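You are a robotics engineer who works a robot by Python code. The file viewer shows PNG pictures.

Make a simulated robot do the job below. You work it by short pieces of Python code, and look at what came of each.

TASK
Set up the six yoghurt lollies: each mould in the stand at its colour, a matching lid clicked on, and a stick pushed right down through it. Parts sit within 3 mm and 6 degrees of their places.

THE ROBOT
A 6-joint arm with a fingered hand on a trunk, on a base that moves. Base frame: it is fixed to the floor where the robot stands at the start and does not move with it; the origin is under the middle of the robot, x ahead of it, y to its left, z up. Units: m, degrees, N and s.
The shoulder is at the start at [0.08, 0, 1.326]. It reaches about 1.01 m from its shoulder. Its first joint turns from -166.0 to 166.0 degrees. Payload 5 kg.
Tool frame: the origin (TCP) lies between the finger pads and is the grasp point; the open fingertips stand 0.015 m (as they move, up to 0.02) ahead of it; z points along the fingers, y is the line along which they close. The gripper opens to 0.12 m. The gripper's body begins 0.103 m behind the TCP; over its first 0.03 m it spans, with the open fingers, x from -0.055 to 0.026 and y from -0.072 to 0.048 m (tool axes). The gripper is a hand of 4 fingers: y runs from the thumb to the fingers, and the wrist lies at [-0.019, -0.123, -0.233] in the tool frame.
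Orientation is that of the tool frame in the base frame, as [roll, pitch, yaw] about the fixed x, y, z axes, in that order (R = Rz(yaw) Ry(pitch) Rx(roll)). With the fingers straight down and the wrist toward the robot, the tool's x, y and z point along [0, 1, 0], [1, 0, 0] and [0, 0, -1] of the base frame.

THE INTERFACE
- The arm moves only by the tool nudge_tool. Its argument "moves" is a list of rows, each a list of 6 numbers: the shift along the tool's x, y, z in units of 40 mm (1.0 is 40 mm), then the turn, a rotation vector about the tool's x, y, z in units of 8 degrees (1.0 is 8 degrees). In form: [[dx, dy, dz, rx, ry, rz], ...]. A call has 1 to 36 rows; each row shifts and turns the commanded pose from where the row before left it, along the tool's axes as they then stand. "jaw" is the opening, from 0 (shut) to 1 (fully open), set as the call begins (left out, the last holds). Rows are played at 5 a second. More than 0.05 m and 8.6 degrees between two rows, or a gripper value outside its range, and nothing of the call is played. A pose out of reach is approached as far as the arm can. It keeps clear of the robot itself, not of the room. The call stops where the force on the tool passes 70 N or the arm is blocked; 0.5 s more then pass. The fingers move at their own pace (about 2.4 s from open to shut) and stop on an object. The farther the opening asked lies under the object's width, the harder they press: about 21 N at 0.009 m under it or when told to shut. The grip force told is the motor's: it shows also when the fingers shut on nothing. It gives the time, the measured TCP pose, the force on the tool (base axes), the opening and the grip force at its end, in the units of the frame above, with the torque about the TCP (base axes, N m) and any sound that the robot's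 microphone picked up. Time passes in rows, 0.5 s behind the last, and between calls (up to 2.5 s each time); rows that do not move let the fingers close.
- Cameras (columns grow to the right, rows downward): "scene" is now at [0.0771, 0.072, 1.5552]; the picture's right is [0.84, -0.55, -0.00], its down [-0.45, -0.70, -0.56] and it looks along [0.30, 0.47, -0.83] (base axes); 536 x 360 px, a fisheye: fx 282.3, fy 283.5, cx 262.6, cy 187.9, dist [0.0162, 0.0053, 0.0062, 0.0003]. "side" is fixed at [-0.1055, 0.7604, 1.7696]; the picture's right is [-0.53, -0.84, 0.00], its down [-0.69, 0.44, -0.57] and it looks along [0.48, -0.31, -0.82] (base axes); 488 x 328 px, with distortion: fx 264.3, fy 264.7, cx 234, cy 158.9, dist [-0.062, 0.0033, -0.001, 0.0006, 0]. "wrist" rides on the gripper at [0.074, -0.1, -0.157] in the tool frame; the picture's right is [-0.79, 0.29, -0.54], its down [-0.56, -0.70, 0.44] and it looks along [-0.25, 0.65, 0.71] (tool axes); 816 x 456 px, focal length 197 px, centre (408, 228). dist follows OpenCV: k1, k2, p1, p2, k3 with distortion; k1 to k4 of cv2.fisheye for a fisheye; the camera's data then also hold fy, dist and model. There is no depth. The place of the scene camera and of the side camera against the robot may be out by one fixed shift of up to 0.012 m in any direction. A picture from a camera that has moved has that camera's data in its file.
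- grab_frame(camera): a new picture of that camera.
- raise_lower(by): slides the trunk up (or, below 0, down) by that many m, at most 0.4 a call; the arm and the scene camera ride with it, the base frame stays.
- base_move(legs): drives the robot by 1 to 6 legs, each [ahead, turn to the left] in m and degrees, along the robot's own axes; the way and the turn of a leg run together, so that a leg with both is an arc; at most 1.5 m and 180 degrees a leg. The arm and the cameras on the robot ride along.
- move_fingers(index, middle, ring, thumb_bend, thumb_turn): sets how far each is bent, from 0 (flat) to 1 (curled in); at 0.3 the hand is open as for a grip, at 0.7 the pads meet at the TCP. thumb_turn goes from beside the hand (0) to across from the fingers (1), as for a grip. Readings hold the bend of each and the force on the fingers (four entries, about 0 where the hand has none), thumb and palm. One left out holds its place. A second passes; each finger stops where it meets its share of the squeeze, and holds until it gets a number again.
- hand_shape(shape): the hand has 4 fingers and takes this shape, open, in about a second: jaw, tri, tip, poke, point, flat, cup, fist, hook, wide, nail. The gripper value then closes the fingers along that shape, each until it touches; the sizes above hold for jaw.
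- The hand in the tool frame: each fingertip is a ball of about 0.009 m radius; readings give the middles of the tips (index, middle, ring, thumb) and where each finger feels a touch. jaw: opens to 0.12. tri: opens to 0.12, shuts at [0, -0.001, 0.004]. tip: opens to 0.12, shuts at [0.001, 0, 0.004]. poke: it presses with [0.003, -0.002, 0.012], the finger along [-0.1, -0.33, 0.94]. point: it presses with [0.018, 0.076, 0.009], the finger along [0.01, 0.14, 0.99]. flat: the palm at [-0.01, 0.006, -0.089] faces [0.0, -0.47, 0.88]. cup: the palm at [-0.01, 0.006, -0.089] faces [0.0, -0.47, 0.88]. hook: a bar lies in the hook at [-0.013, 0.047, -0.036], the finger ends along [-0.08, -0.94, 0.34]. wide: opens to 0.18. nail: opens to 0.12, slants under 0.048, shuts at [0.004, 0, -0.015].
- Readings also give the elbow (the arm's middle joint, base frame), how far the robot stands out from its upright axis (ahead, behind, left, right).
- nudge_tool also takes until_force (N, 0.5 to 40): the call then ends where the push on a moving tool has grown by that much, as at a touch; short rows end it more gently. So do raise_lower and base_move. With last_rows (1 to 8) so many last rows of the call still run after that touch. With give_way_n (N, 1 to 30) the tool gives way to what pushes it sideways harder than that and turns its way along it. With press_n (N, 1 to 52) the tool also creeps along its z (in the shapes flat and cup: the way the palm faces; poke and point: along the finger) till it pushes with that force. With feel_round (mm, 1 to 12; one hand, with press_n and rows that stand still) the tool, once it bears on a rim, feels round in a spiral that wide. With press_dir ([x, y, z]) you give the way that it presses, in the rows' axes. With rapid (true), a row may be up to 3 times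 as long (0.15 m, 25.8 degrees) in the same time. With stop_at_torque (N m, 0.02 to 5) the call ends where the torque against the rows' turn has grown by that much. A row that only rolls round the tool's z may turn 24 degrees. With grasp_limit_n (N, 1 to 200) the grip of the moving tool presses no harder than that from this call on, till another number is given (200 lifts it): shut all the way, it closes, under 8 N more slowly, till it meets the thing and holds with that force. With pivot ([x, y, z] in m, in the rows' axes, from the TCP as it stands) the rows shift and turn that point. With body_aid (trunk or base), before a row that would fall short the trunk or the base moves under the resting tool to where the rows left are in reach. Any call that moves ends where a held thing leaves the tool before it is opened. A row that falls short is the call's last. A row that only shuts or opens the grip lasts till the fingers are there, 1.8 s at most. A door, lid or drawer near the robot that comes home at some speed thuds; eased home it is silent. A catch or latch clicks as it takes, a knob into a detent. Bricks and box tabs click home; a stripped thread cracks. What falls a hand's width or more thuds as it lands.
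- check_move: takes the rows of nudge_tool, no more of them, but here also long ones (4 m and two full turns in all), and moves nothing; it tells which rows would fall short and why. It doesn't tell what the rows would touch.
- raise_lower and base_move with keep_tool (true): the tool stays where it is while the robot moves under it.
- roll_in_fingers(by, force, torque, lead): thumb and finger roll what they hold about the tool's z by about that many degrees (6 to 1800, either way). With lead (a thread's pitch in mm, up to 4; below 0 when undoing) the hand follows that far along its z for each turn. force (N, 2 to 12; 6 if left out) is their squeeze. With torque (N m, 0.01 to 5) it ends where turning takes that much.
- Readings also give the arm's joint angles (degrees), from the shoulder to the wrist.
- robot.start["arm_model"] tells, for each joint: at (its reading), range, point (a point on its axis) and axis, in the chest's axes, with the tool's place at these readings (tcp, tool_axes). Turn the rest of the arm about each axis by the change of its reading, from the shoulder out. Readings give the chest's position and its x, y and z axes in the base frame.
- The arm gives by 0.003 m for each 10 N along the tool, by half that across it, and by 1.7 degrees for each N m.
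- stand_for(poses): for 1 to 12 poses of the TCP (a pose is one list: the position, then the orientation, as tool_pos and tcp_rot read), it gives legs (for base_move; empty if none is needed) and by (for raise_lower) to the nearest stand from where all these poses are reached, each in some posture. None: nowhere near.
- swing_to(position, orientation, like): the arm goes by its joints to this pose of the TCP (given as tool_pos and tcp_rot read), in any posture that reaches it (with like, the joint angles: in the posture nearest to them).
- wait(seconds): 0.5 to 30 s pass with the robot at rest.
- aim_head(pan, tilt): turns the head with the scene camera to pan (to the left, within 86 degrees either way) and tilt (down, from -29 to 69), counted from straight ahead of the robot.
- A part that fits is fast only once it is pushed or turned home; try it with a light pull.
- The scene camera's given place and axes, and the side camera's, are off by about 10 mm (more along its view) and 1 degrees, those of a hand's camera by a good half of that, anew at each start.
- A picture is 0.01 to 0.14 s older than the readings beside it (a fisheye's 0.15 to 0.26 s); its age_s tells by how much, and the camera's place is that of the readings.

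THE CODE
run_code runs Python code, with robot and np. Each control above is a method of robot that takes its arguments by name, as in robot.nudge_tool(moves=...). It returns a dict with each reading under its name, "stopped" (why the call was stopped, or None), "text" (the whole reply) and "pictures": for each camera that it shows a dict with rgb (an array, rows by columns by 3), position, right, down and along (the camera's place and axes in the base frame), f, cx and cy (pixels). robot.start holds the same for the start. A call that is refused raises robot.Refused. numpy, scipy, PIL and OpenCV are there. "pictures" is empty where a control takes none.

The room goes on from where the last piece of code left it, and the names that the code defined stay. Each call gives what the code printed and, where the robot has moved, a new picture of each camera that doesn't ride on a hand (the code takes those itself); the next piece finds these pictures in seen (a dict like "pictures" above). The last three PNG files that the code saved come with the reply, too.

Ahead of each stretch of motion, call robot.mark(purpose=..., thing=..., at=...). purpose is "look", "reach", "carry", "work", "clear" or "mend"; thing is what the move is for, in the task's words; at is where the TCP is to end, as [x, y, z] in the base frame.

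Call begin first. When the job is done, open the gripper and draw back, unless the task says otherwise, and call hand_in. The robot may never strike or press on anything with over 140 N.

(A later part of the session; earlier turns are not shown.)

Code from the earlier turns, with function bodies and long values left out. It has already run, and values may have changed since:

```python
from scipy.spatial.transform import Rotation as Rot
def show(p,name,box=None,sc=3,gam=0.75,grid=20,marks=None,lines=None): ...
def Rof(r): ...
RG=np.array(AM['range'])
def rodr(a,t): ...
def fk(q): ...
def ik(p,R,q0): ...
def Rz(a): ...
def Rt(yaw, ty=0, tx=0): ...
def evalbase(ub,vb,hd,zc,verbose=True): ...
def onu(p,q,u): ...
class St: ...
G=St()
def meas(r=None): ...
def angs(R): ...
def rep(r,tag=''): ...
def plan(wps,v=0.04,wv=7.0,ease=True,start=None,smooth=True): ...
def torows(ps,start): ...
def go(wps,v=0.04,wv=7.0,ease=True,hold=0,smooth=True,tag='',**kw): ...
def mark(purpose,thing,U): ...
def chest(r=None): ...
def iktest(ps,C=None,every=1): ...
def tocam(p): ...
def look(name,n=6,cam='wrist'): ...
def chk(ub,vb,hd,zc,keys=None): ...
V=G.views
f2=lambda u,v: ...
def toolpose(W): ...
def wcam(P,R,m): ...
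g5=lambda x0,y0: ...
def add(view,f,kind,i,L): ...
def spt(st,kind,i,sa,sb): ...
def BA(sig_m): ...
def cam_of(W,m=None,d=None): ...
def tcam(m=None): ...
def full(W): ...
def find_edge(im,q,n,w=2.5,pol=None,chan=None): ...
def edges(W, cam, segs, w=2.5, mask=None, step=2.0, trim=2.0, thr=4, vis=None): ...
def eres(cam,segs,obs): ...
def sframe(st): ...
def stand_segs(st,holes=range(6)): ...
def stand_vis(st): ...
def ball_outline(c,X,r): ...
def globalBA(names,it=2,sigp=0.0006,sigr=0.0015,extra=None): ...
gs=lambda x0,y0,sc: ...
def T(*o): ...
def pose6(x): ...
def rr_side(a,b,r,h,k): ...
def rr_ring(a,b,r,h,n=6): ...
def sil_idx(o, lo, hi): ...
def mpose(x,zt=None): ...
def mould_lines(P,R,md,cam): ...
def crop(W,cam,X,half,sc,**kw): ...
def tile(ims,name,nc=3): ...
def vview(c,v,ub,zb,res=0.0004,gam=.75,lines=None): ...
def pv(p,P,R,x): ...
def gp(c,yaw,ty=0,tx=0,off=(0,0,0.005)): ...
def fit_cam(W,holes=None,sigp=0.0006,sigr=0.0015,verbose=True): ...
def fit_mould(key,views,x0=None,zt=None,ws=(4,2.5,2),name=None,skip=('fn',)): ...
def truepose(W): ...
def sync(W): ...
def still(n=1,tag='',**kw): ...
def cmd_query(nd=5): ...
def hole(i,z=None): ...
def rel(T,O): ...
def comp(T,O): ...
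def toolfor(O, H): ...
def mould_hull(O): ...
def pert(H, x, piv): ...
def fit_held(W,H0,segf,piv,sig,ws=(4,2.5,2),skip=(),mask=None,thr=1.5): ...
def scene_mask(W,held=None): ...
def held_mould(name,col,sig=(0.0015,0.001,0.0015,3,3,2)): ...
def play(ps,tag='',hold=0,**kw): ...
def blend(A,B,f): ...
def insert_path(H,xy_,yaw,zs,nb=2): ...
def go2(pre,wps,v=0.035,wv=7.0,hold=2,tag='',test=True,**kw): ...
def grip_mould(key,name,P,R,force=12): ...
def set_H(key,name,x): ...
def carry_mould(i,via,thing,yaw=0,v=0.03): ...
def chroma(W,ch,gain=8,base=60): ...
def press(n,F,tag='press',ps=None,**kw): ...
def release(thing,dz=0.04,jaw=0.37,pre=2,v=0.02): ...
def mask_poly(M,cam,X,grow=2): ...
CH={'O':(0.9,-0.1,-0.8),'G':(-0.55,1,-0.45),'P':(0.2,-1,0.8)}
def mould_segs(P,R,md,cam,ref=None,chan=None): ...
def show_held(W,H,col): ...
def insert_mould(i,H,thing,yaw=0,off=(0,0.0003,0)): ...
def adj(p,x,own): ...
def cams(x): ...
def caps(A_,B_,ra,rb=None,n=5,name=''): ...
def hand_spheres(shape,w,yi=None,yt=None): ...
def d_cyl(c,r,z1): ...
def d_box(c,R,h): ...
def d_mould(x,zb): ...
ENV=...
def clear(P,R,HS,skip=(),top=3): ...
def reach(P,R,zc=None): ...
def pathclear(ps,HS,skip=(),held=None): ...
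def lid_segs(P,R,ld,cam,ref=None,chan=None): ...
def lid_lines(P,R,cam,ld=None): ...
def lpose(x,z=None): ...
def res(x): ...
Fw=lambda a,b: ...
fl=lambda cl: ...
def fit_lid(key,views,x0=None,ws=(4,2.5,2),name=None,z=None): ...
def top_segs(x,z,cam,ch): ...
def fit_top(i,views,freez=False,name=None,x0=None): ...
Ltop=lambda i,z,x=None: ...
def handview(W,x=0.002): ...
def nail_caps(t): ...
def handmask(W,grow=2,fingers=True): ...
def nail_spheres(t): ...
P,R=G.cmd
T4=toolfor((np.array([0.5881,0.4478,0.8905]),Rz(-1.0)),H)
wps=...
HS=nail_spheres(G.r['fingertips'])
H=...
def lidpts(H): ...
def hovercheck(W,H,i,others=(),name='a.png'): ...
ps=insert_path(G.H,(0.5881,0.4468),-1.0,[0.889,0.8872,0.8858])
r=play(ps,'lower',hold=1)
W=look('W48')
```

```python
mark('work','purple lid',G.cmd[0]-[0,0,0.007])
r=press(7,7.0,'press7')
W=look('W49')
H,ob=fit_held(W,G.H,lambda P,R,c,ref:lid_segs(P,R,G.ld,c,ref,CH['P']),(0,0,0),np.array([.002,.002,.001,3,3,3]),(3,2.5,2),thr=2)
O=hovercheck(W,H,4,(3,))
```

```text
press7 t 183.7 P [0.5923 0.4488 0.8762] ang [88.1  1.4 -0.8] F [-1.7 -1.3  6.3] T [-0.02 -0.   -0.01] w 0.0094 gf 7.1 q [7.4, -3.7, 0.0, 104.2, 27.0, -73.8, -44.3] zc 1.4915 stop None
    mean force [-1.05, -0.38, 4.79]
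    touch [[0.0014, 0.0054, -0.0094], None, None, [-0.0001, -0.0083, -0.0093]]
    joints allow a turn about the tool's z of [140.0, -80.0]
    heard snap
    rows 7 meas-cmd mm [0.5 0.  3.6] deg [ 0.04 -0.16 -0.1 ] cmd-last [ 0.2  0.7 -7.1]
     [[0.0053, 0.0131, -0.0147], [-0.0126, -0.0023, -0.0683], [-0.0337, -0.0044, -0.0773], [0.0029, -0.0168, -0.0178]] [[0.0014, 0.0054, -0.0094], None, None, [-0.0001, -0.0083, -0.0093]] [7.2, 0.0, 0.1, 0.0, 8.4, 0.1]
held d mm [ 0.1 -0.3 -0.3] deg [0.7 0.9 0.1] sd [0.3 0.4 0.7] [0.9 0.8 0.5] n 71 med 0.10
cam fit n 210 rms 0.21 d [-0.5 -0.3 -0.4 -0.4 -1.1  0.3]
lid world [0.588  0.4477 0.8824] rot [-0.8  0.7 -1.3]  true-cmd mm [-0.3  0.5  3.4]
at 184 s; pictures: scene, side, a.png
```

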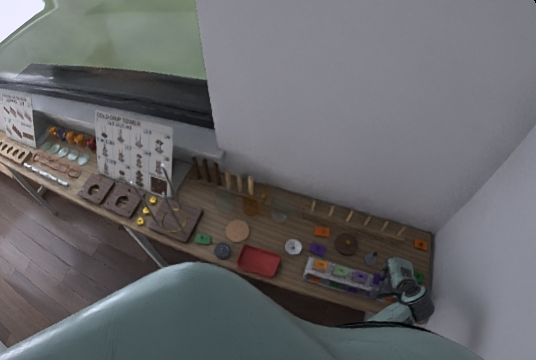

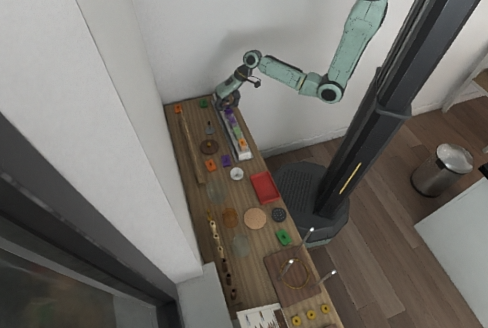

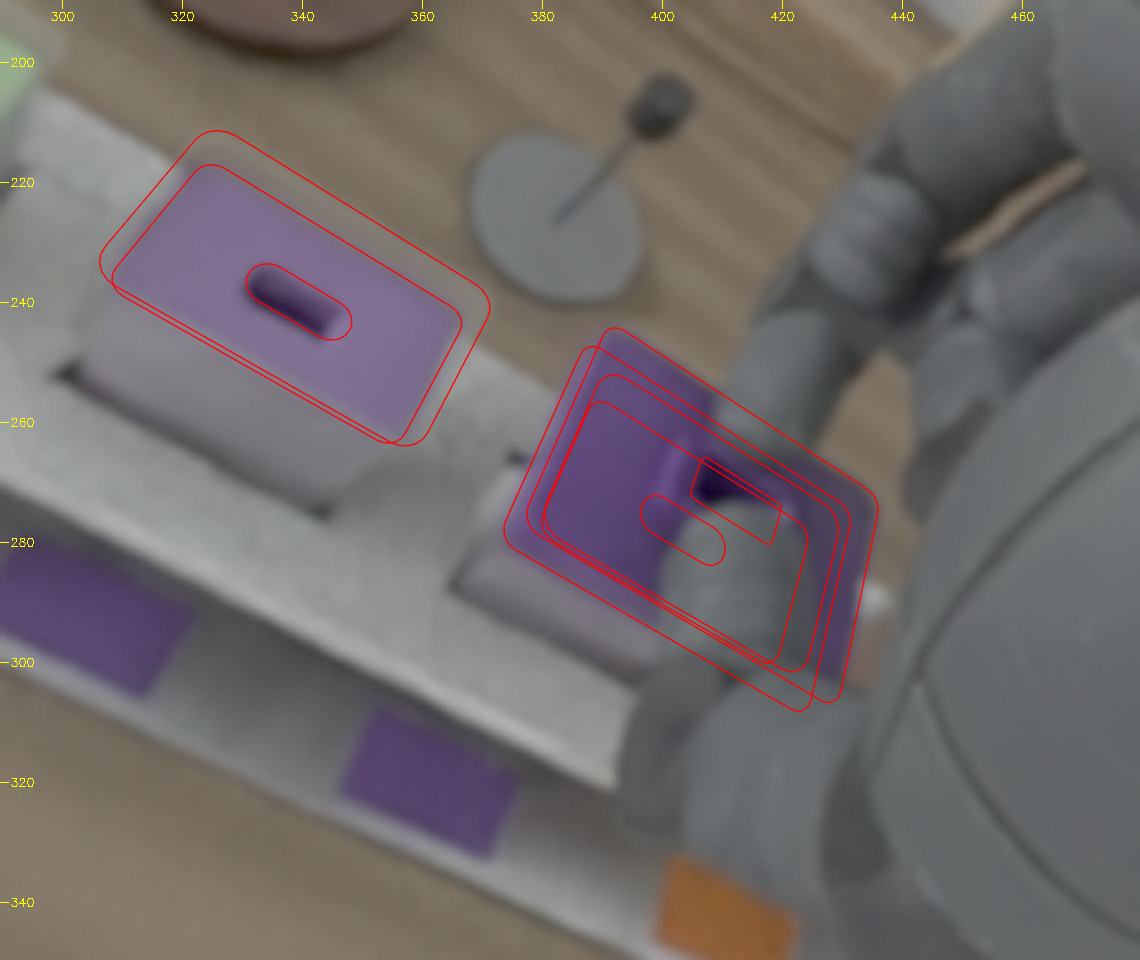

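```python
G.H2=H
r=press(5,14.0,'press14')
W=look('W50')
H,ob=fit_held(W,G.H2,lambda P,R,c,ref:lid_segs(P,R,G.ld,c,ref,CH['P']),(0,0,0),np.array([.002,.002,.001,3,3,3]),(3,2.5,2),thr=2)
O=hovercheck(W,H,4,(3,))
print([ (r['t'],r['heard']) for r in G.log if 'heard' in r])
```

```text
press14 t 184.9 P [0.5916 0.45   0.875 ] ang [88.   1.4 -1. ] F [-1.8 -1.1 14.7] T [-0.05  0.01  0.  ] w 0.0106 gf 7.0 q [7.3, -3.7, 0.0, 103.9, 27.1, -73.3, -44.5] zc 1.4907 stop None
    mean force [-2.06, -0.53, 11.56]
    touch [[0.0015, 0.006, -0.0098], None, None, [0.0007, -0.0103, -0.0096]]
    joints allow a turn about the tool's z of [140.0, -90.0]
    rows 5 meas-cmd mm [-0.   1.2  6.6] deg [ 0.24 -0.16 -0.2 ] cmd-last [-0.2  0.  -4.1]
     [[0.0048, 0.0119, -0.0155], [-0.0126, -0.0023, -0.0683], [-0.0337, -0.0044, -0.0773], [0.0029, -0.0168, -0.0178]] [[0.0015, 0.006, -0.0098], None, None, [0.0007, -0.0103, -0.0096]] [8.8, 0.0, 0.0, 0.0, 15.0, 0.0]
held d mm [ 0.2 -0.3 -0.7] deg [ 0.1  0.1 -0.1] sd [0.3 0.4 0.8] [1.  0.8 0.5] n 68 med 0.13
cam fit n 211 rms 0.23 d [ 0.  -0.2  0.2 -0.5 -1.4  0.3]
lid world [0.5881 0.448  0.882 ] rot [-0.7  0.8 -1.2]  true-cmd mm [0.3 1.1 6.3]
[(183.7, 'snap')]
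at 185 s; pictures: scene, side, a.png
```

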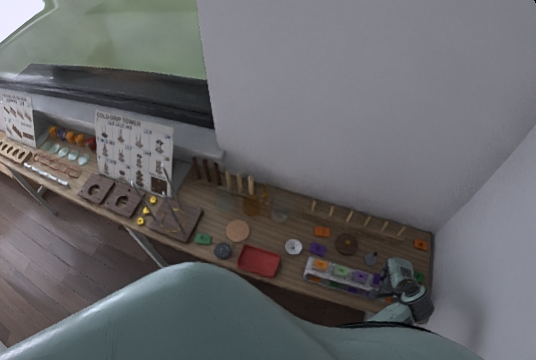

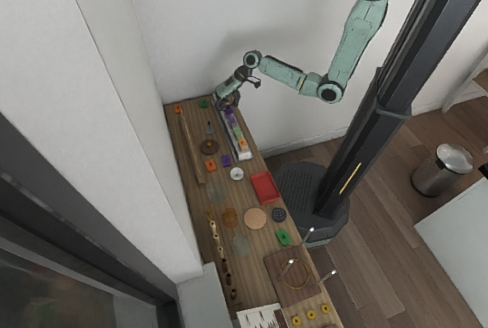

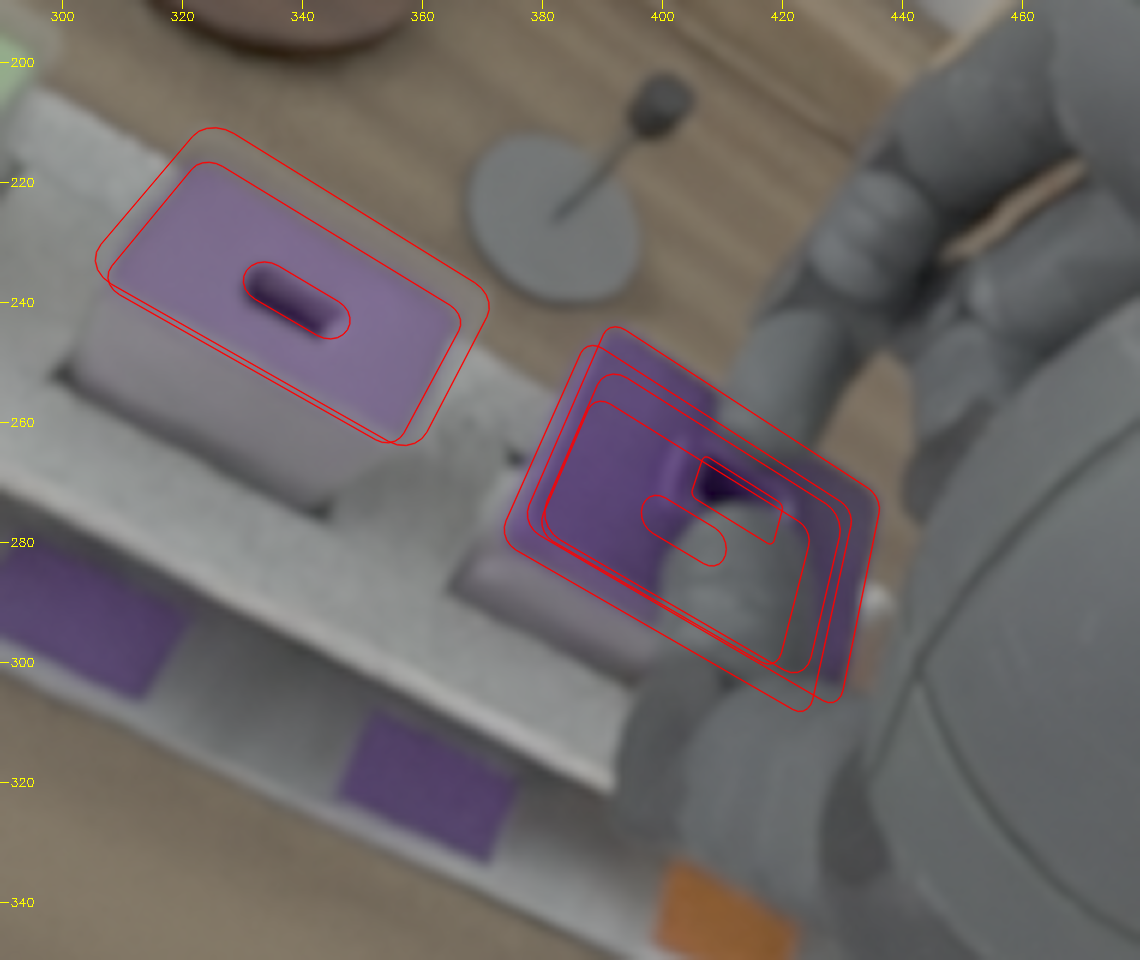

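```python
P,R=G.cmd; print(P)
mark('work','purple lid',(P[0],P[1],0.8795))
ps=[(np.array([P[0],P[1]-0.0003*k,z]),R) for k,z in enumerate((0.872,0.876,0.8795))]
r=play(ps,'pull',hold=4); print(r['fingertips'],r.get('touch'),r['finger forces'])
W=look('W51')
H,ob=fit_held(W,G.H2,lambda P,R,c,ref:lid_segs(P,R,G.ld,c,ref,CH['P']),(0,0,0),np.array([.002,.002,.001,3,3,3]),(3,2.5,2),thr=2)
O=hovercheck(W,H,4,(3,))
tile([show(V[n],None,(335,235,445,345),sc=5,gam=0.6) for n in ('W48','W50','W51')],'b.png',3)
```

```text
[0.5916 0.4488 0.8684]
pull t 186.4 P [0.5919 0.4475 0.8783] ang [88.1  1.6 -0.8] F [-0.2 -0.3 -0.1] T [-0.04 -0.03  0.  ] w 0.0074 gf 7.1 q [7.5, -3.8, 0.0, 104.9, 26.9, -74.4, -44.2] zc 1.491 stop None
    mean force [-0.05, 0.0, -0.91]
    touch [[0.0, 0.0049, -0.0082], None, None, [0.0006, -0.0086, -0.0066]]
    joints allow a turn about the tool's z of [130.0, -80.0]
    rows 7 meas-cmd mm [ 0.3 -0.7 -1.2] deg [ 0.05  0.05 -0.1 ] cmd-last [0. 0. 0.]
[[0.0044, 0.0117, -0.0149], [-0.0126, -0.0023, -0.0683], [-0.0337, -0.0044, -0.0773], [0.0034, -0.0146, -0.0158]] [[0.0, 0.0049, -0.0082], None, None, [0.0006, -0.0086, -0.0066]] [6.2, 0.0, 0.1, 0.0, 6.3, 0.0]
held d mm [ 0.4 -0.5  1.4] deg [-1.9 -0.7  1.1] sd [0.3 0.4 0.8] [1.1 0.8 0.5] n 69 med 0.13
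cam fit n 214 rms 0.22 d [-0.2 -0.1 -0.4 -0.2 -1.1 -0.5]
lid world [0.5876 0.4459 0.8835] rot [ 1.   0.1 -2.4]  true-cmd mm [ 0.  -0.2 -1. ]
at 186 s; pictures: scene, side, a.png, b.png
```

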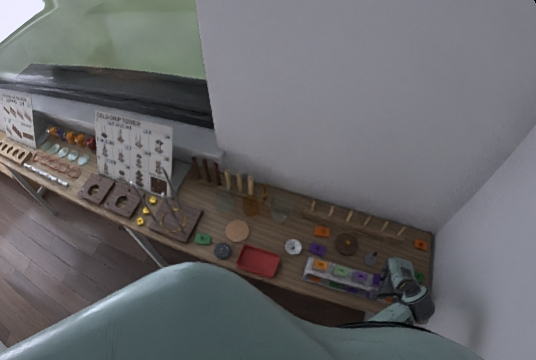

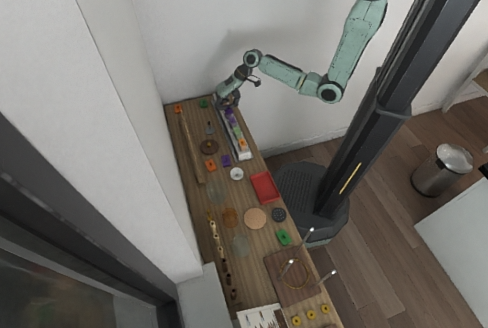

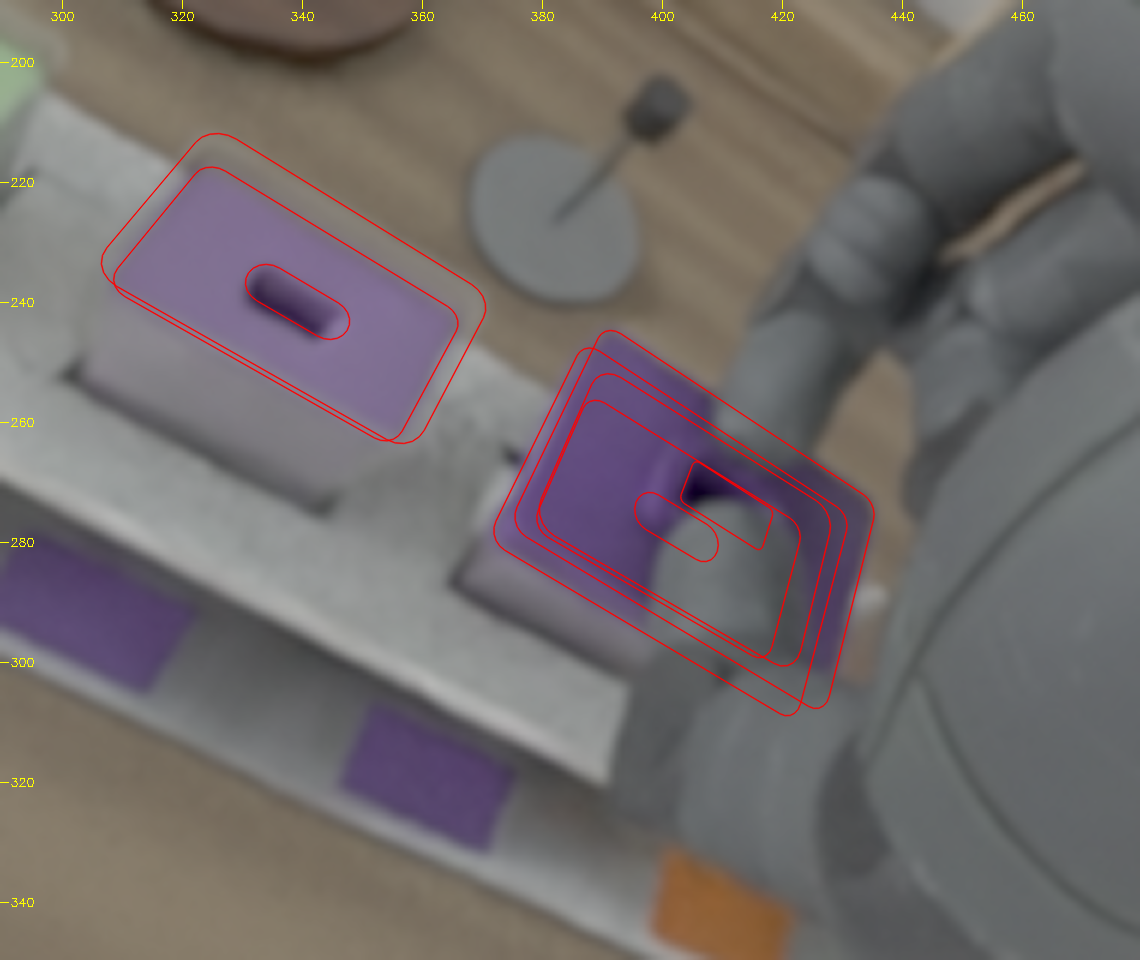

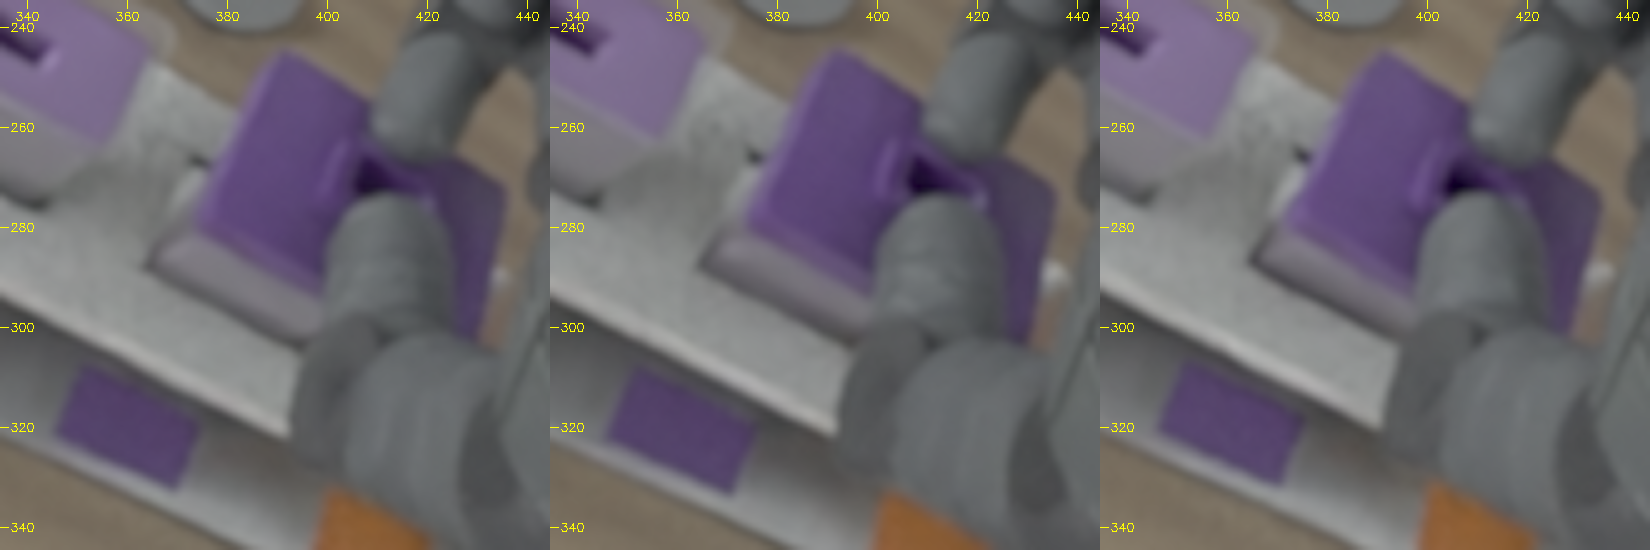

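```python
P,R=G.cmd
r=play([(np.array([0.5917,0.449,0.8775]),R),(np.array([0.5917,0.4492,0.8758]),R)],'set',hold=1)
release('purple lid',dz=0.016,jaw=0.125,pre=2,v=0.008); print(G.r['fingertips'])
W=look('W52'); G.lidz=0.8822
scene_mask(W); fit_cam(W)
x=fit_lid('P2',['W52'],x0=[0.588,0.4477,-1],z=G.lidz,name='a.png')
print(list(ENV))
import re
```

```text
set t 187.2 P [0.5934 0.4502 0.8771] ang [88.1  1.3 -0.9] F [1.2 0.2 5.4] T [ 0.01  0.   -0.02] w 0.008 gf 7.5 q [7.3, -3.6, 0.0, 104.4, 26.9, -74.0, -44.2] zc 1.4911 stop None
    touch [[0.0008, 0.0061, -0.008], None, None, [0.0005, -0.008, -0.0071]]
    joints allow a turn about the tool's z of [130.0, -80.0]
    rows 3 meas-cmd mm [1.7 1.  1.3] deg [ 0.14 -0.26 -0.1 ] cmd-last [0. 0. 0.]
release t 190.2 P [0.5925 0.4496 0.8902] ang [88.   1.4 -0.8] F [-0.2 -0.8 -0.2] T [ 0.   -0.01  0.03] w 0.0161 gf 0.1 q [7.4, -3.5, 0.0, 106.7, 26.7, -76.2, -43.1] zc 1.491 stop None
    joints allow a turn about the tool's z of [130.0, -80.0]
    rows 7 meas-cmd mm [ 0.8  0.4 -1.6] deg [ 0.05 -0.15 -0.2 ] cmd-last [0. 0. 0.]
[[0.0043, 0.0171, -0.0149], [-0.0107, -0.005, -0.056], [-0.0328, -0.0092, -0.0648], [0.0032, -0.0174, -0.0167]]
cam fit n 202 rms 0.24 d [-0.2 -0.9 -0.4 -0.4  0.3  0.2]
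lid P2 [ 0.5889  0.4486 -1.2513] n 81 med 0.18 px
['rod1', 'rod2', 'rod3', 'card', 'sill', 'jar', 'amber', 'glass', 'board', 'wallB', 'wallR', 'pin', 'valve', 'standtop', 'standbase', 'T1', 'T2', 'T3', 'L0', 'L1', 'L2', 'stick1', 'stick2', 'stick3', 'stick4', 'stick5', 'stick6', 'm3', 'm4', 'm5', 'm6', 'm1', 'm2', 'rack', 'funnel', 'woodlid', 'knob', 'sieve', 'lO1', 'lP1', 'lP2', 'lG2', 'lO2', 'lG1']
at 190 s; pictures: scene, side, a.png
```

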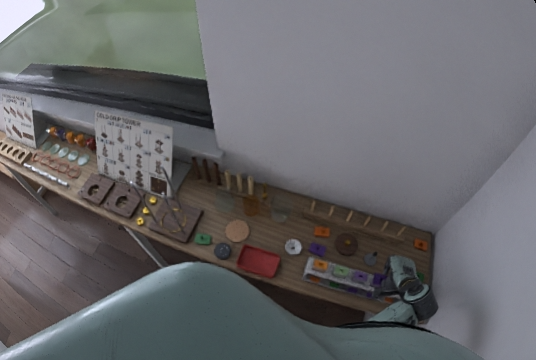

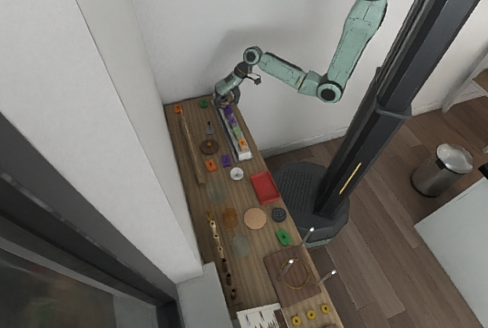

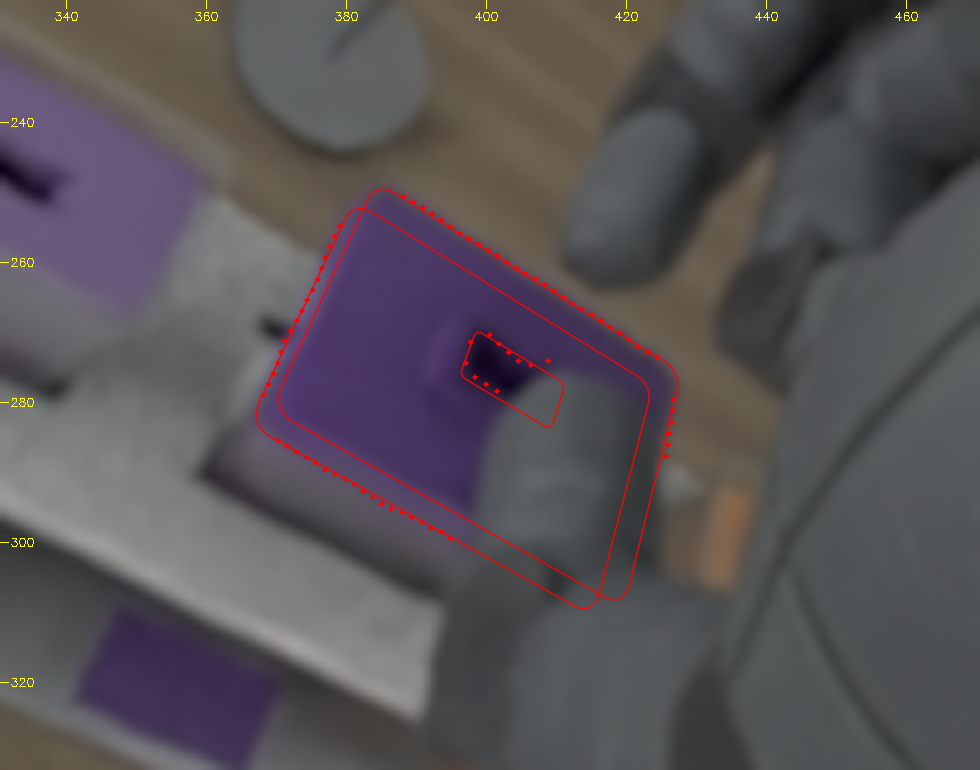

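```python
G.M[4]=x.copy(); del ENV['lP2']
def boxf(c,h,yaw=0):
    c=np.array(c,float); h=np.array(h,float); Rm=Rz(yaw)
    def f(X):
        d=np.abs((X-c)@Rm)-h; return np.linalg.norm(np.maximum(d,0),axis=1)+np.minimum(d.max(1),0)
    return f
def lid_on(i):
    c=hole(i); ENV['lid%d'%i]=boxf([c[0],c[1],G.lidz-0.0037],[.0277,.0183,.0037],G.psi); ENV['col%d'%i]=boxf([c[0],c[1],G.lidz+0.002],[.011,.007,.0025],G.psi)
    G.occupied[i]=np.r_[G.occupied[i],np.array([[c[0]+a*.029,c[1]+b*.02,z] for a in(-1,1) for b in(-1,1) for z in(0.874,0.884)])]
lid_on(4)
NP=np.array([0.003,-0.001,-0.0062]); G.tn=np.array(G.r['fingertips'])
def ngp(x,yo=90,tx=0,ty=0,dy=0,z=None):
    R=Rt(x[2]+yo,ty,tx); return np.array([x[0],x[1],G.zl if z is None else z])-R@(NP-[0,dy,0]),R
HS=nail_spheres(G.tn)
tl=G.tn.copy(); tl[0,1]+=0.005; tl[3,1]-=0.005; HL=nail_spheres(tl)
def ev(tag,P,R,HS,skip=(),zcs=(1.40,1.44,1.49)):
    print(tag,np.round(P,4),clear(P,R,HS,skip,4)); print('     ',[ (zc,reach(P,R,zc)[0].astype(int).tolist(),reach(P,R,zc)[1]) for zc in zcs])
for tx in (0,5,7): ev('G2 tx%d'%tx,*ngp(G.L['G2'],90,tx,0,0.002),HS,('lG2',))
ev('G2 ty-5',*ngp(G.L['G2'],90,6,-5,0.002),HS,('lG2',))
for ty in (0,-5,-8): ev('O2 ty%d'%ty,*ngp(G.L['O2'],90,0,ty),HS,('lO2',))
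for tx in (0,6,8): ev('P1 tx%d'%tx,*ngp(G.L['P1'],90,tx,0,0.002),HS,('lP1',))
ev('P1 long',*ngp(G.L['P1'],0),HL,('lP1',))
ev('O1 long',*ngp(G.L['O1'],0),HL,('lO1','lP1'))
ev('O1 short',*ngp(G.L['O1'],90,-6,0,-0.002),HS,('lO1','lP1'))
ev('G1',*ngp(G.L['G1'],90),HS,('lG1',))
for i in (1,2,3,5,6): ev('on%d'%i,*ngp(np.r_[hole(i)[:2],-0.6],90,z=0.90),HS,())
ev('on1 long',*ngp(np.r_[hole(1)[:2],-0.6],0,z=0.90),HL,())
print(RG)
```

```text
G2 tx0 [0.76   0.5315 0.7926] [(np.float64(0.7), 'standtop', 'thumb'), (np.float64(3.3), 'm6', 'thumb'), (np.float64(5.7), 'standbase', 'thumb'), (np.float64(12.9), 'wallR', 'palm')]
      [(1.4, [12, 20, 75, 25, -68, -45], np.float64(0.0)), (1.44, [12, 21, 68, 27, -62, -49], np.float64(0.0)), (1.49, [12, 23, 56, 30, -53, -54], np.float64(0.0))]
G2 tx5 [0.7599 0.5309 0.7924] [(np.float64(4.9), 'standtop', 'thumb'), (np.float64(9.2), 'standbase', 'thumb'), (np.float64(9.4), 'm6', 'thumb'), (np.float64(11.9), 'wallR', 'palm')]
      [(1.4, [11, 23, 73, 21, -72, -43], np.float64(0.0)), (1.44, [11, 23, 66, 22, -65, -45], np.float64(0.0)), (1.49, [11, 25, 54, 24, -56, -50], np.float64(0.0001))]
G2 tx7 [0.7599 0.5307 0.7923] [(np.float64(6.4), 'standtop', 'thumb'), (np.float64(10.6), 'standbase', 'thumb'), (np.float64(11.5), 'wallR', 'palm'), (np.float64(12.0), 'm6', 'thumb')]
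      [(1.4, [10, 24, 72, 19, -73, -42], np.float64(0.0)), (1.44, [10, 24, 65, 20, -66, -44], np.float64(0.0)), (1.49, [10, 26, 53, 22, -57, -48], np.float64(0.0))]
G2 ty-5 [0.7605 0.5307 0.7927] [(np.float64(6.1), 'standtop', 'thumb'), (np.float64(10.0), 'standbase', 'thumb'), (np.float64(11.1), 'm6', 'thumb'), (np.float64(18.7), 'wallR', 'palm')]
      [(1.4, [9, 21, 76, 16, -70, -41], np.float64(0.0)), (1.44, [9, 21, 69, 17, -63, -43], np.float64(0.0)), (1.49, [9, 23, 58, 19, -54, -47], np.float64(0.0))]
O2 ty0 [0.7662 0.6661 0.7926] [(np.float64(7.7), 'wallR', 'wrist'), (np.float64(14.8), 'wallB', 'index'), (np.float64(68.4), 'lG2', 'thumb'), (np.float64(73.6), 'rack', 'thumb')]
      [(1.4, [4, 41, 39, 28, -53, -50], np.float64(0.0)), (1.44, [4, 51, 12, 37, -39, -63], np.float64(0.0007)), (1.49, [4, 51, 4, 38, -31, -66], np.float64(0.0381))]
O2 ty-5 [0.7668 0.666  0.7929] [(np.float64(14.7), 'wallB', 'index'), (np.float64(17.4), 'wallR', 'palm'), (np.float64(68.2), 'lG2', 'thumb'), (np.float64(72.2), 'rack', 'thumb')]
      [(1.4, [2, 38, 45, 23, -53, -48], np.float64(0.0001)), (1.44, [2, 42, 31, 27, -43, -54], np.float64(0.0)), (1.49, [2, 50, 5, 36, -27, -66], np.float64(0.028))]
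O2 ty-8 [0.7671 0.666  0.7931] [(np.float64(14.6), 'wallB', 'index'), (np.float64(22.0), 'wallR', 'palm'), (np.float64(68.1), 'lG2', 'thumb'), (np.float64(70.0), 'stick6', 'palm')]
      [(1.4, [1, 36, 49, 20, -52, -47], np.float64(0.0)), (1.44, [1, 40, 36, 23, -43, -52], np.float64(0.0)), (1.49, [1, 50, 6, 34, -25, -65], np.float64(0.0222))]
P1 tx0 [0.3689 0.5346 0.7926] [(np.float64(0.0), 'standtop', 'thumb'), (np.float64(1.3), 'm1', 'thumb'), (np.float64(5.6), 'standbase', 'thumb'), (np.float64(12.7), 'lO1', 'index')]
      [(1.4, [-37, -6, 108, -5, -66, 8], np.float64(0.0)), (1.44, [-37, -6, 102, -5, -59, 8], np.float64(0.0)), (1.49, [-37, -6, 93, -6, -51, 9], np.float64(0.0))]
P1 tx6 [0.3688 0.5339 0.7924] [(np.float64(4.9), 'standtop', 'thumb'), (np.float64(8.0), 'lO1', 'index'), (np.float64(8.7), 'm1', 'thumb'), (np.float64(9.7), 'standbase', 'thumb')]
      [(1.4, [-36, -2, 107, -4, -73, 7], np.float64(0.0)), (1.44, [-36, -3, 100, -4, -67, 7], np.float64(0.0)), (1.49, [-36, -2, 91, -4, -58, 8], np.float64(0.0))]
P1 tx8 [0.3688 0.5337 0.7923] [(np.float64(6.2), 'lO1', 'index'), (np.float64(6.4), 'standtop', 'thumb'), (np.float64(11.1), 'standbase', 'thumb'), (np.float64(11.3), 'm1', 'thumb')]
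      [(1.4, [-36, -1, 106, -3, -76, 7], np.float64(0.0)), (1.44, [-36, -2, 100, -3, -69, 7], np.float64(0.0)), (1.49, [-36, -1, 91, -4, -61, 8], np.float64(0.0))]
P1 long [0.366  0.5289 0.7926] [(np.float64(0.7), 'm1', 'palm'), (np.float64(0.9), 'standtop', 'ring'), (np.float64(4.6), 'funnel', 'thumb'), (np.float64(13.1), 'standbase', 'ring')]
      [(1.4, [-53, 13, 86, -36, -111, 104], np.float64(0.0)), (1.44, [-53, 13, 79, -35, -106, 108], np.float64(0.0)), (1.49, [-53, 14, 69, -34, -98, 113], np.float64(0.0001))]
O1 long [0.3673 0.6009 0.7926] [(np.float64(18.1), 'woodlid', 'index'), (np.float64(26.1), 'rack', 'index'), (np.float64(28.7), 'stick2', 'palm'), (np.float64(35.7), 'stick3', 'index')]
      [(1.4, [-51, 18, 79, -37, -99, 91], np.float64(0.0001)), (1.44, [-51, 18, 71, -37, -93, 95], np.float64(0.0)), (1.49, [-51, 20, 60, -37, -86, 101], np.float64(0.0))]
O1 short [0.3689 0.6038 0.7926] [(np.float64(2.3), 'rack', 'index'), (np.float64(5.4), 'stick2', 'index'), (np.float64(24.8), 'stick3', 'palm'), (np.float64(31.0), 'woodlid', 'ring')]
      [(1.4, [-31, 1, 98, 11, -58, -16], np.float64(0.0)), (1.44, [-31, 1, 91, 12, -51, -18], np.float64(0.0)), (1.49, [-31, 2, 82, 14, -43, -20], np.float64(0.0))]
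G1 [-0.0345  0.4363  0.7926] [(np.float64(28.3), 'board', 'index'), (np.float64(35.9), 'sieve', 'ring'), (np.float64(42.8), 'rod2', 'palm'), (np.float64(72.9), 'jar', 'index')]
      [(1.4, [-94, 8, 93, -27, -75, 48], np.float64(0.0)), (1.44, [-94, 8, 86, -28, -69, 51], np.float64(0.0)), (1.49, [-94, 8, 77, -30, -61, 56], np.float64(0.0001))]
on1 [0.3868 0.451  0.8938] [(np.float64(23.2), 'm1', 'index'), (np.float64(38.5), 'm2', 'ring'), (np.float64(59.5), 'standtop', 'index'), (np.float64(77.5), 'm3', 'ring')]
      [(1.4, [-29, -14, 133, 5, -82, -8], np.float64(0.0)), (1.44, [-29, -16, 127, 6, -75, -9], np.float64(0.0)), (1.49, [-29, -17, 120, 6, -66, -9], np.float64(0.0))]
on2 [0.4548 0.4503 0.8938] [(np.float64(23.2), 'm2', 'index'), (np.float64(38.7), 'm3', 'ring'), (np.float64(44.7), 'm1', 'index'), (np.float64(59.5), 'standtop', 'index')]
      [(1.4, [-14, -11, 130, 14, -85, -20], np.float64(0.0)), (1.44, [-14, -13, 125, 14, -78, -22], np.float64(0.0)), (1.49, [-14, -14, 118, 15, -69, -24], np.float64(0.0))]
on3 [0.5229 0.4496 0.8938] [(np.float64(23.3), 'm3', 'index'), (np.float64(32.5), 'lid4', 'ring'), (np.float64(35.9), 'col4', 'ring'), (np.float64(38.6), 'm4', 'ring')]
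      [(1.4, [-3, -6, 126, 20, -88, -30], np.float64(0.0)), (1.44, [-3, -8, 121, 20, -81, -32], np.float64(0.0001)), (1.49, [-3, -10, 114, 21, -73, -35], np.float64(0.0))]
on5 [0.659  0.4482 0.8938] [(np.float64(23.3), 'm5', 'index'), (np.float64(38.6), 'm6', 'ring'), (np.float64(38.7), 'lid4', 'index'), (np.float64(45.1), 'm4', 'index')]
      [(1.4, [13, 7, 112, 28, -92, -43], np.float64(0.0)), (1.44, [13, 5, 107, 28, -87, -46], np.float64(0.0)), (1.49, [13, 3, 100, 28, -79, -50], np.float64(0.0))]
on6 [0.7271 0.4475 0.8938] [(np.float64(23.3), 'm6', 'index'), (np.float64(40.0), 'wallR', 'wrist'), (np.float64(45.1), 'm5', 'index'), (np.float64(59.5), 'standtop', 'index')]
      [(1.4, [19, 14, 102, 30, -93, -49], np.float64(0.0)), (1.44, [19, 12, 97, 30, -87, -52], np.float64(0.0)), (1.49, [19, 11, 90, 31, -80, -56], np.float64(0.0))]
on1 long [0.3847 0.4471 0.8938] [(np.float64(23.0), 'm1', 'index'), (np.float64(29.0), 'm2', 'index'), (np.float64(59.5), 'standtop', 'index'), (np.float64(65.4), 'm3', 'index')]
      [(1.4, [-54, 2, 117, -43, -115, 83], np.float64(0.0555)), (1.44, [-54, 0, 112, -41, -115, 89], np.float64(0.0178)), (1.49, [-54, -1, 105, -38, -111, 95], np.float64(0.0))]
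[[-164.  164.]
 [ -66.  124.]
 [   0.    0.]
 [   2.  147.]
 [-164.  164.]
 [-115.  115.]
 [-172.  172.]]
at 190 s; pictures: none, as the robot has not moved
```

```python
G.tn=np.array([[0.0042,0.018,-0.0147],[-0.0107,-0.005,-0.056],[-0.0328,-0.0092,-0.0648],[0.003,-0.0195,-0.0169]]); HS=nail_spheres(G.tn)
Pg,Rg=ngp(G.L['P1'],90,7.5,0,0.001); print(Pg,clear(Pg,Rg,HS,('lP1',),4))
mark('reach','purple lid',Pg)
wps=[(np.array([0.53,0.485,0.902]),blend(G.cmd,(Pg,Rg),0.3)[1]),(np.array([0.40,0.535,0.875]),Rg),(Pg+[0,0.003,0.032],Rg)]
ps,_=plan(wps,0.032); print(pathclear(ps,HS,skip=('lP1',)))
go2(0,wps,v=0.032,hold=2,jaw=0.15,tag='reach P1'); print(G.r['fingertips'])
W=look('W53'); scene_mask(W); fit_cam(W)
x=fit_lid('P1',['W53'],name='a.png'); x2=fit_lid('O1',['W53'],name='w.png'); show(W,'b.png',sc=2)
```

```text
[0.3686 0.5328 0.7924] [(np.float64(3.8), 'standtop', 'thumb'), (np.float64(6.7), 'lO1', 'index'), (np.float64(9.7), 'm1', 'thumb'), (np.float64(10.5), 'standbase', 'thumb')]
[(12.2, 'standtop', 'thumb', 10), (16.1, 'col4', 'thumb', 0), (19.3, 'lid4', 'index', 0), (19.6, 'm1', 'thumb', 10), (24.9, 'm4', 'thumb', 0)]
reach P1 t 192.8 P [0.3708 0.5331 0.823 ] ang [81.6 -0.1  7.5] F [ 0.9  0.3 -0.1] T [-0.01 -0.02 -0.01] w 0.0175 gf 0.1 q [-35.8, -1.8, 0.0, 96.1, -3.4, -65.1, 6.7] zc 1.491 stop None
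    mean force [0.09, 0.35, 0.21]
    joints allow a turn about the tool's z of [150.0, -140.0]
    rows 13 meas-cmd mm [ 2.2 -2.7 -1.4] deg [-0.01 -0.1   0.13] cmd-last [0. 0. 0.]
[[0.0038, 0.018, -0.0149], [-0.0109, -0.0032, -0.0558], [-0.0328, -0.0092, -0.0648], [0.0032, -0.0193, -0.0177]]
stand not seen
lid P1 [ 0.3668  0.5311 -7.8747] n 78 med 0.20 px
lid O1 [0.3662 0.6035 6.6805] n 64 med 0.21 px
at 193 s; pictures: scene, side, a.png, w.png, b.png
```

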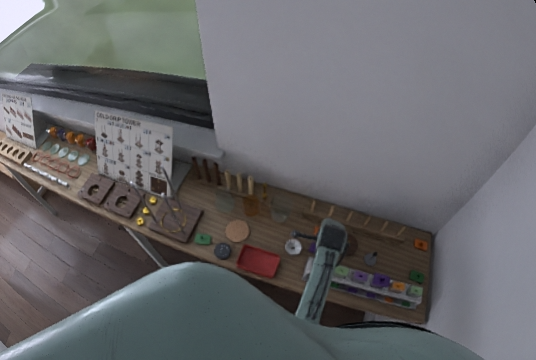

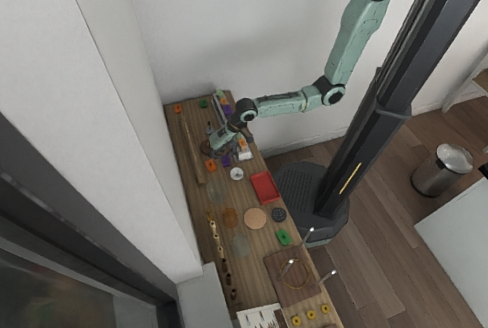

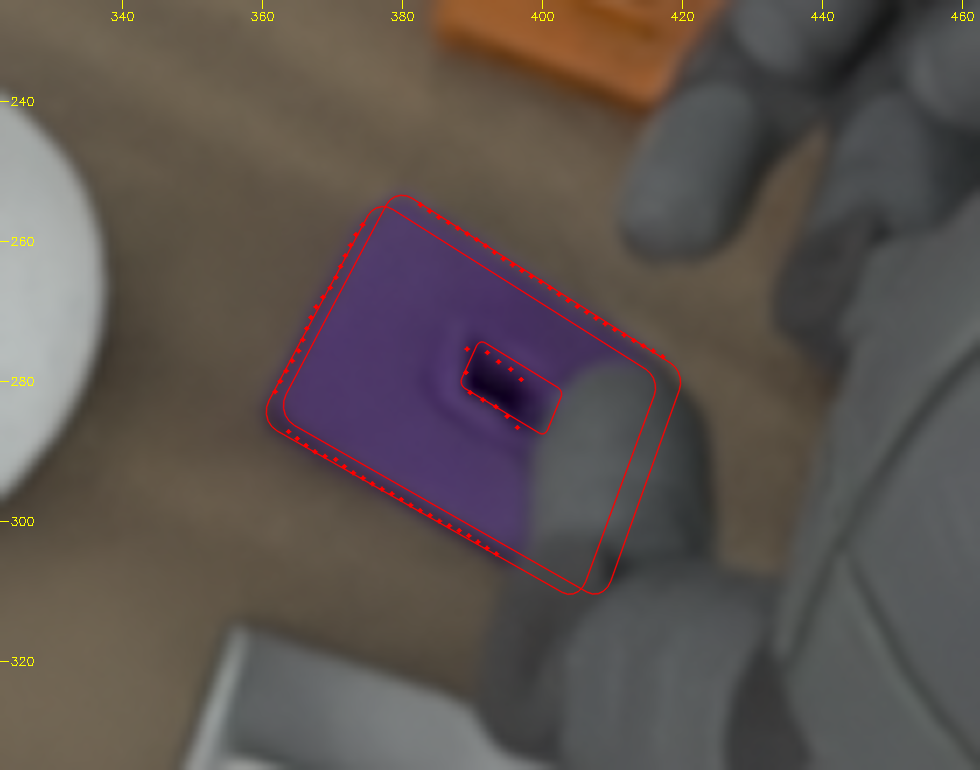

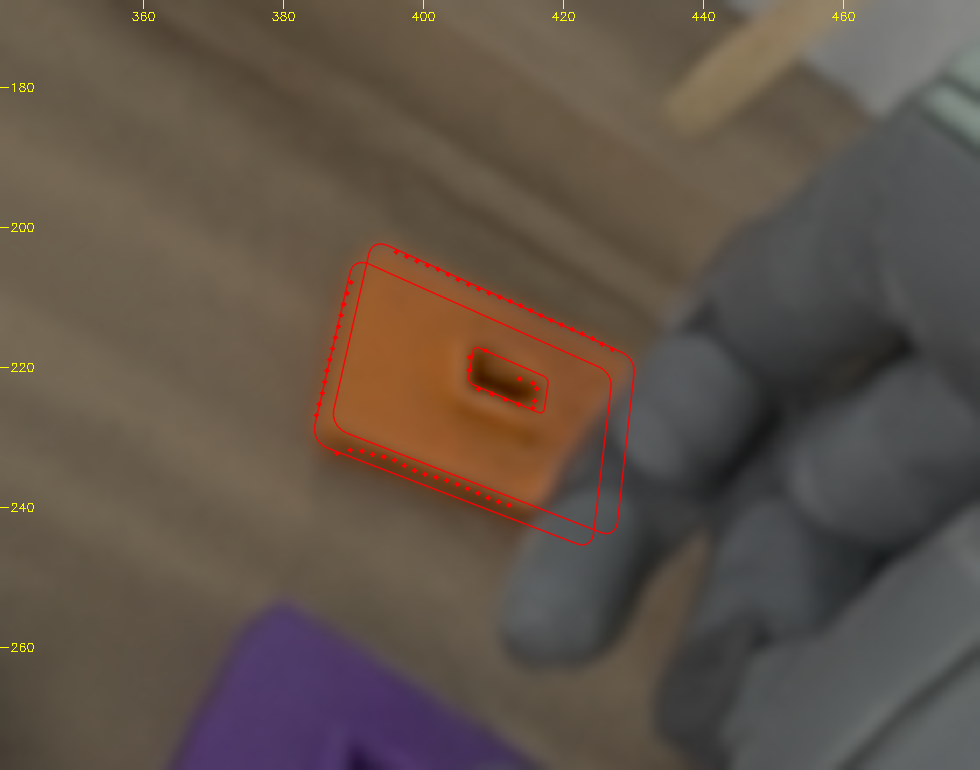

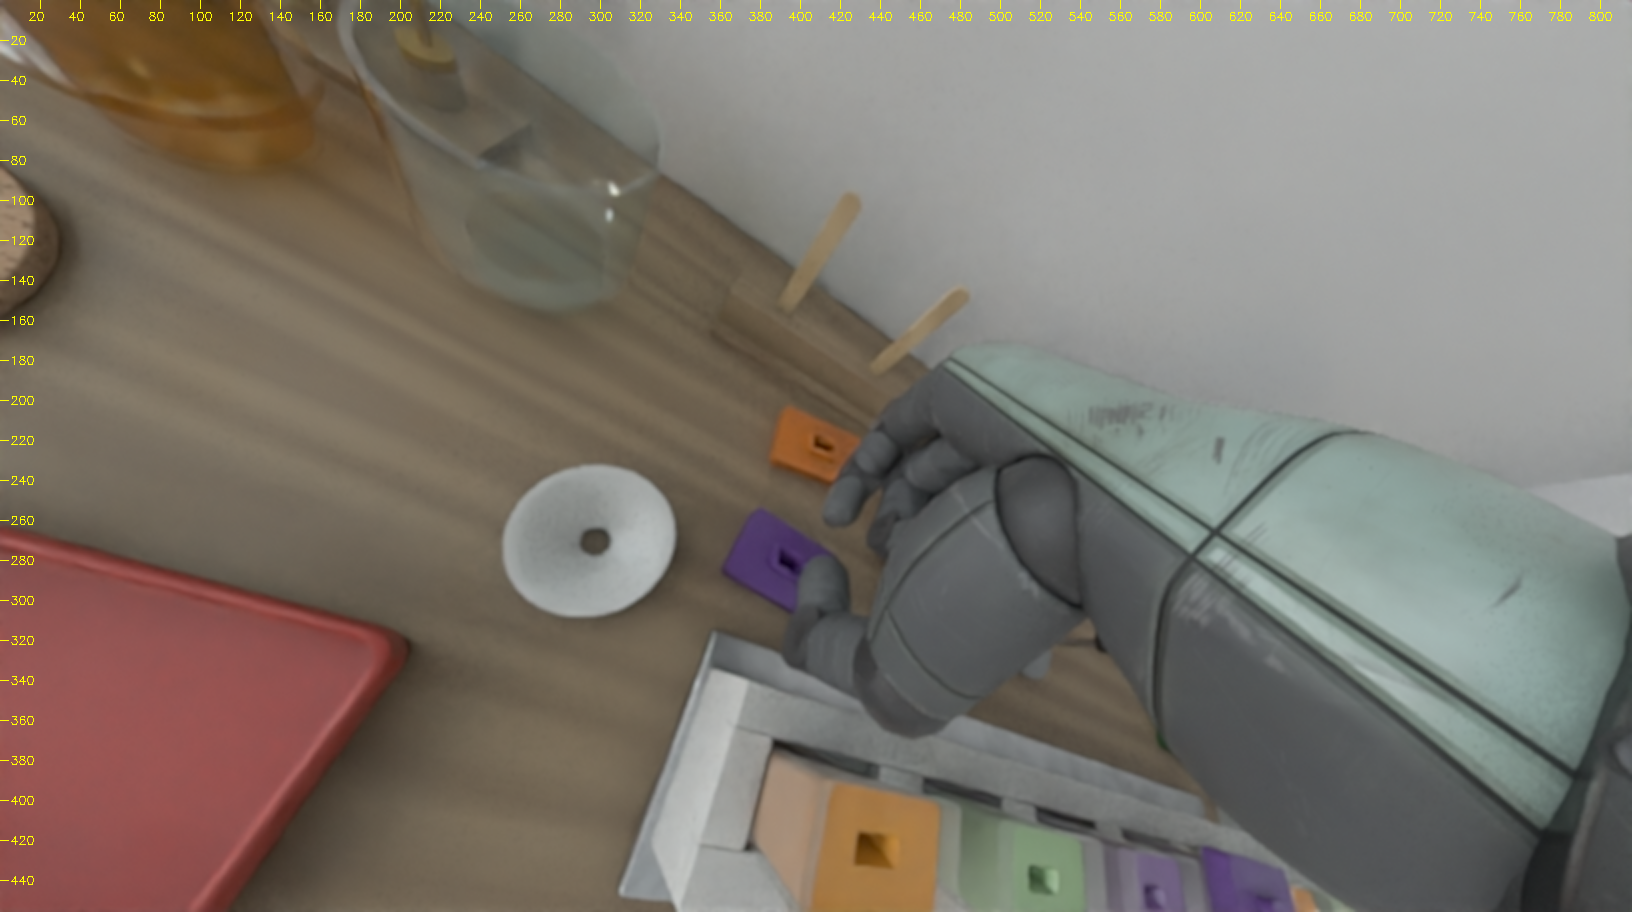

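```python
print((toolpose(W)[0]-G.cmd[0])*1000)
G.L['P1']=np.array([0.3663,0.5315,-8.1]); G.L['O1']=np.array([0.366,0.6036,7.0])
Pg,Rg=ngp(G.L['P1'],90,7.5,0,0.001); Pg=Pg+[-0.0005,0.0006,0]
def descend(Pg,Rg,dzs=(0.027,0.019,0.012,0.007,0.0035,0.0012,0.0),tag='down',hold=1,**kw):
    ps=[]
    for k,dz in enumerate(dzs):
        O=blend(G.cmd,(Pg,Rg),min(1,(k+1)/4)); O[0][2]=Pg[2]+dz; ps.append(O)
    r=play(ps,tag,hold=hold,**kw); print('   ',r['fingertips'],r['finger forces']); return r
r=descend(Pg,Rg)
W=look('W54'); x=fit_lid('P1',['W54'],name='a.png'); print(rel(toolpose(W),lpose(x))[0]); show(W,'b.png',(350,220,470,330),sc=7,gam=0.55)
```

```text
[ 1.9094 -1.6829 -1.8363]
down t 194.9 P [0.3685 0.5336 0.7939] ang [81.6  0.1  7.2] F [ 0.8 -0.1  6.5] T [0.09 0.02 0.  ] w 0.0179 gf 0.1 q [-35.8, -1.7, 0.0, 91.1, -3.6, -59.8, 7.2] zc 1.4905 stop None
    touch [[0.0093, 0.0155, -0.0073], None, None, None]
    joints allow a turn about the tool's z of [130.0, -120.0]
    rows 8 meas-cmd mm [-0.4  0.7  1.5] deg [ 0.31  0.06 -0.3 ] cmd-last [0. 0. 0.]
    [[0.0042, 0.0169, -0.0157], [-0.0109, -0.0032, -0.0558], [-0.0328, -0.0092, -0.0648], [0.0032, -0.0193, -0.0177]] [5.4, 0.0, 0.0, 0.0, 0.1, 0.0]
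lid P1 [ 0.3656  0.532  -9.5742] n 82 med 0.20 px
[ 0.0029 -0.0034 -0.005 ]
at 195 s; pictures: scene, side, a.png, b.png
```

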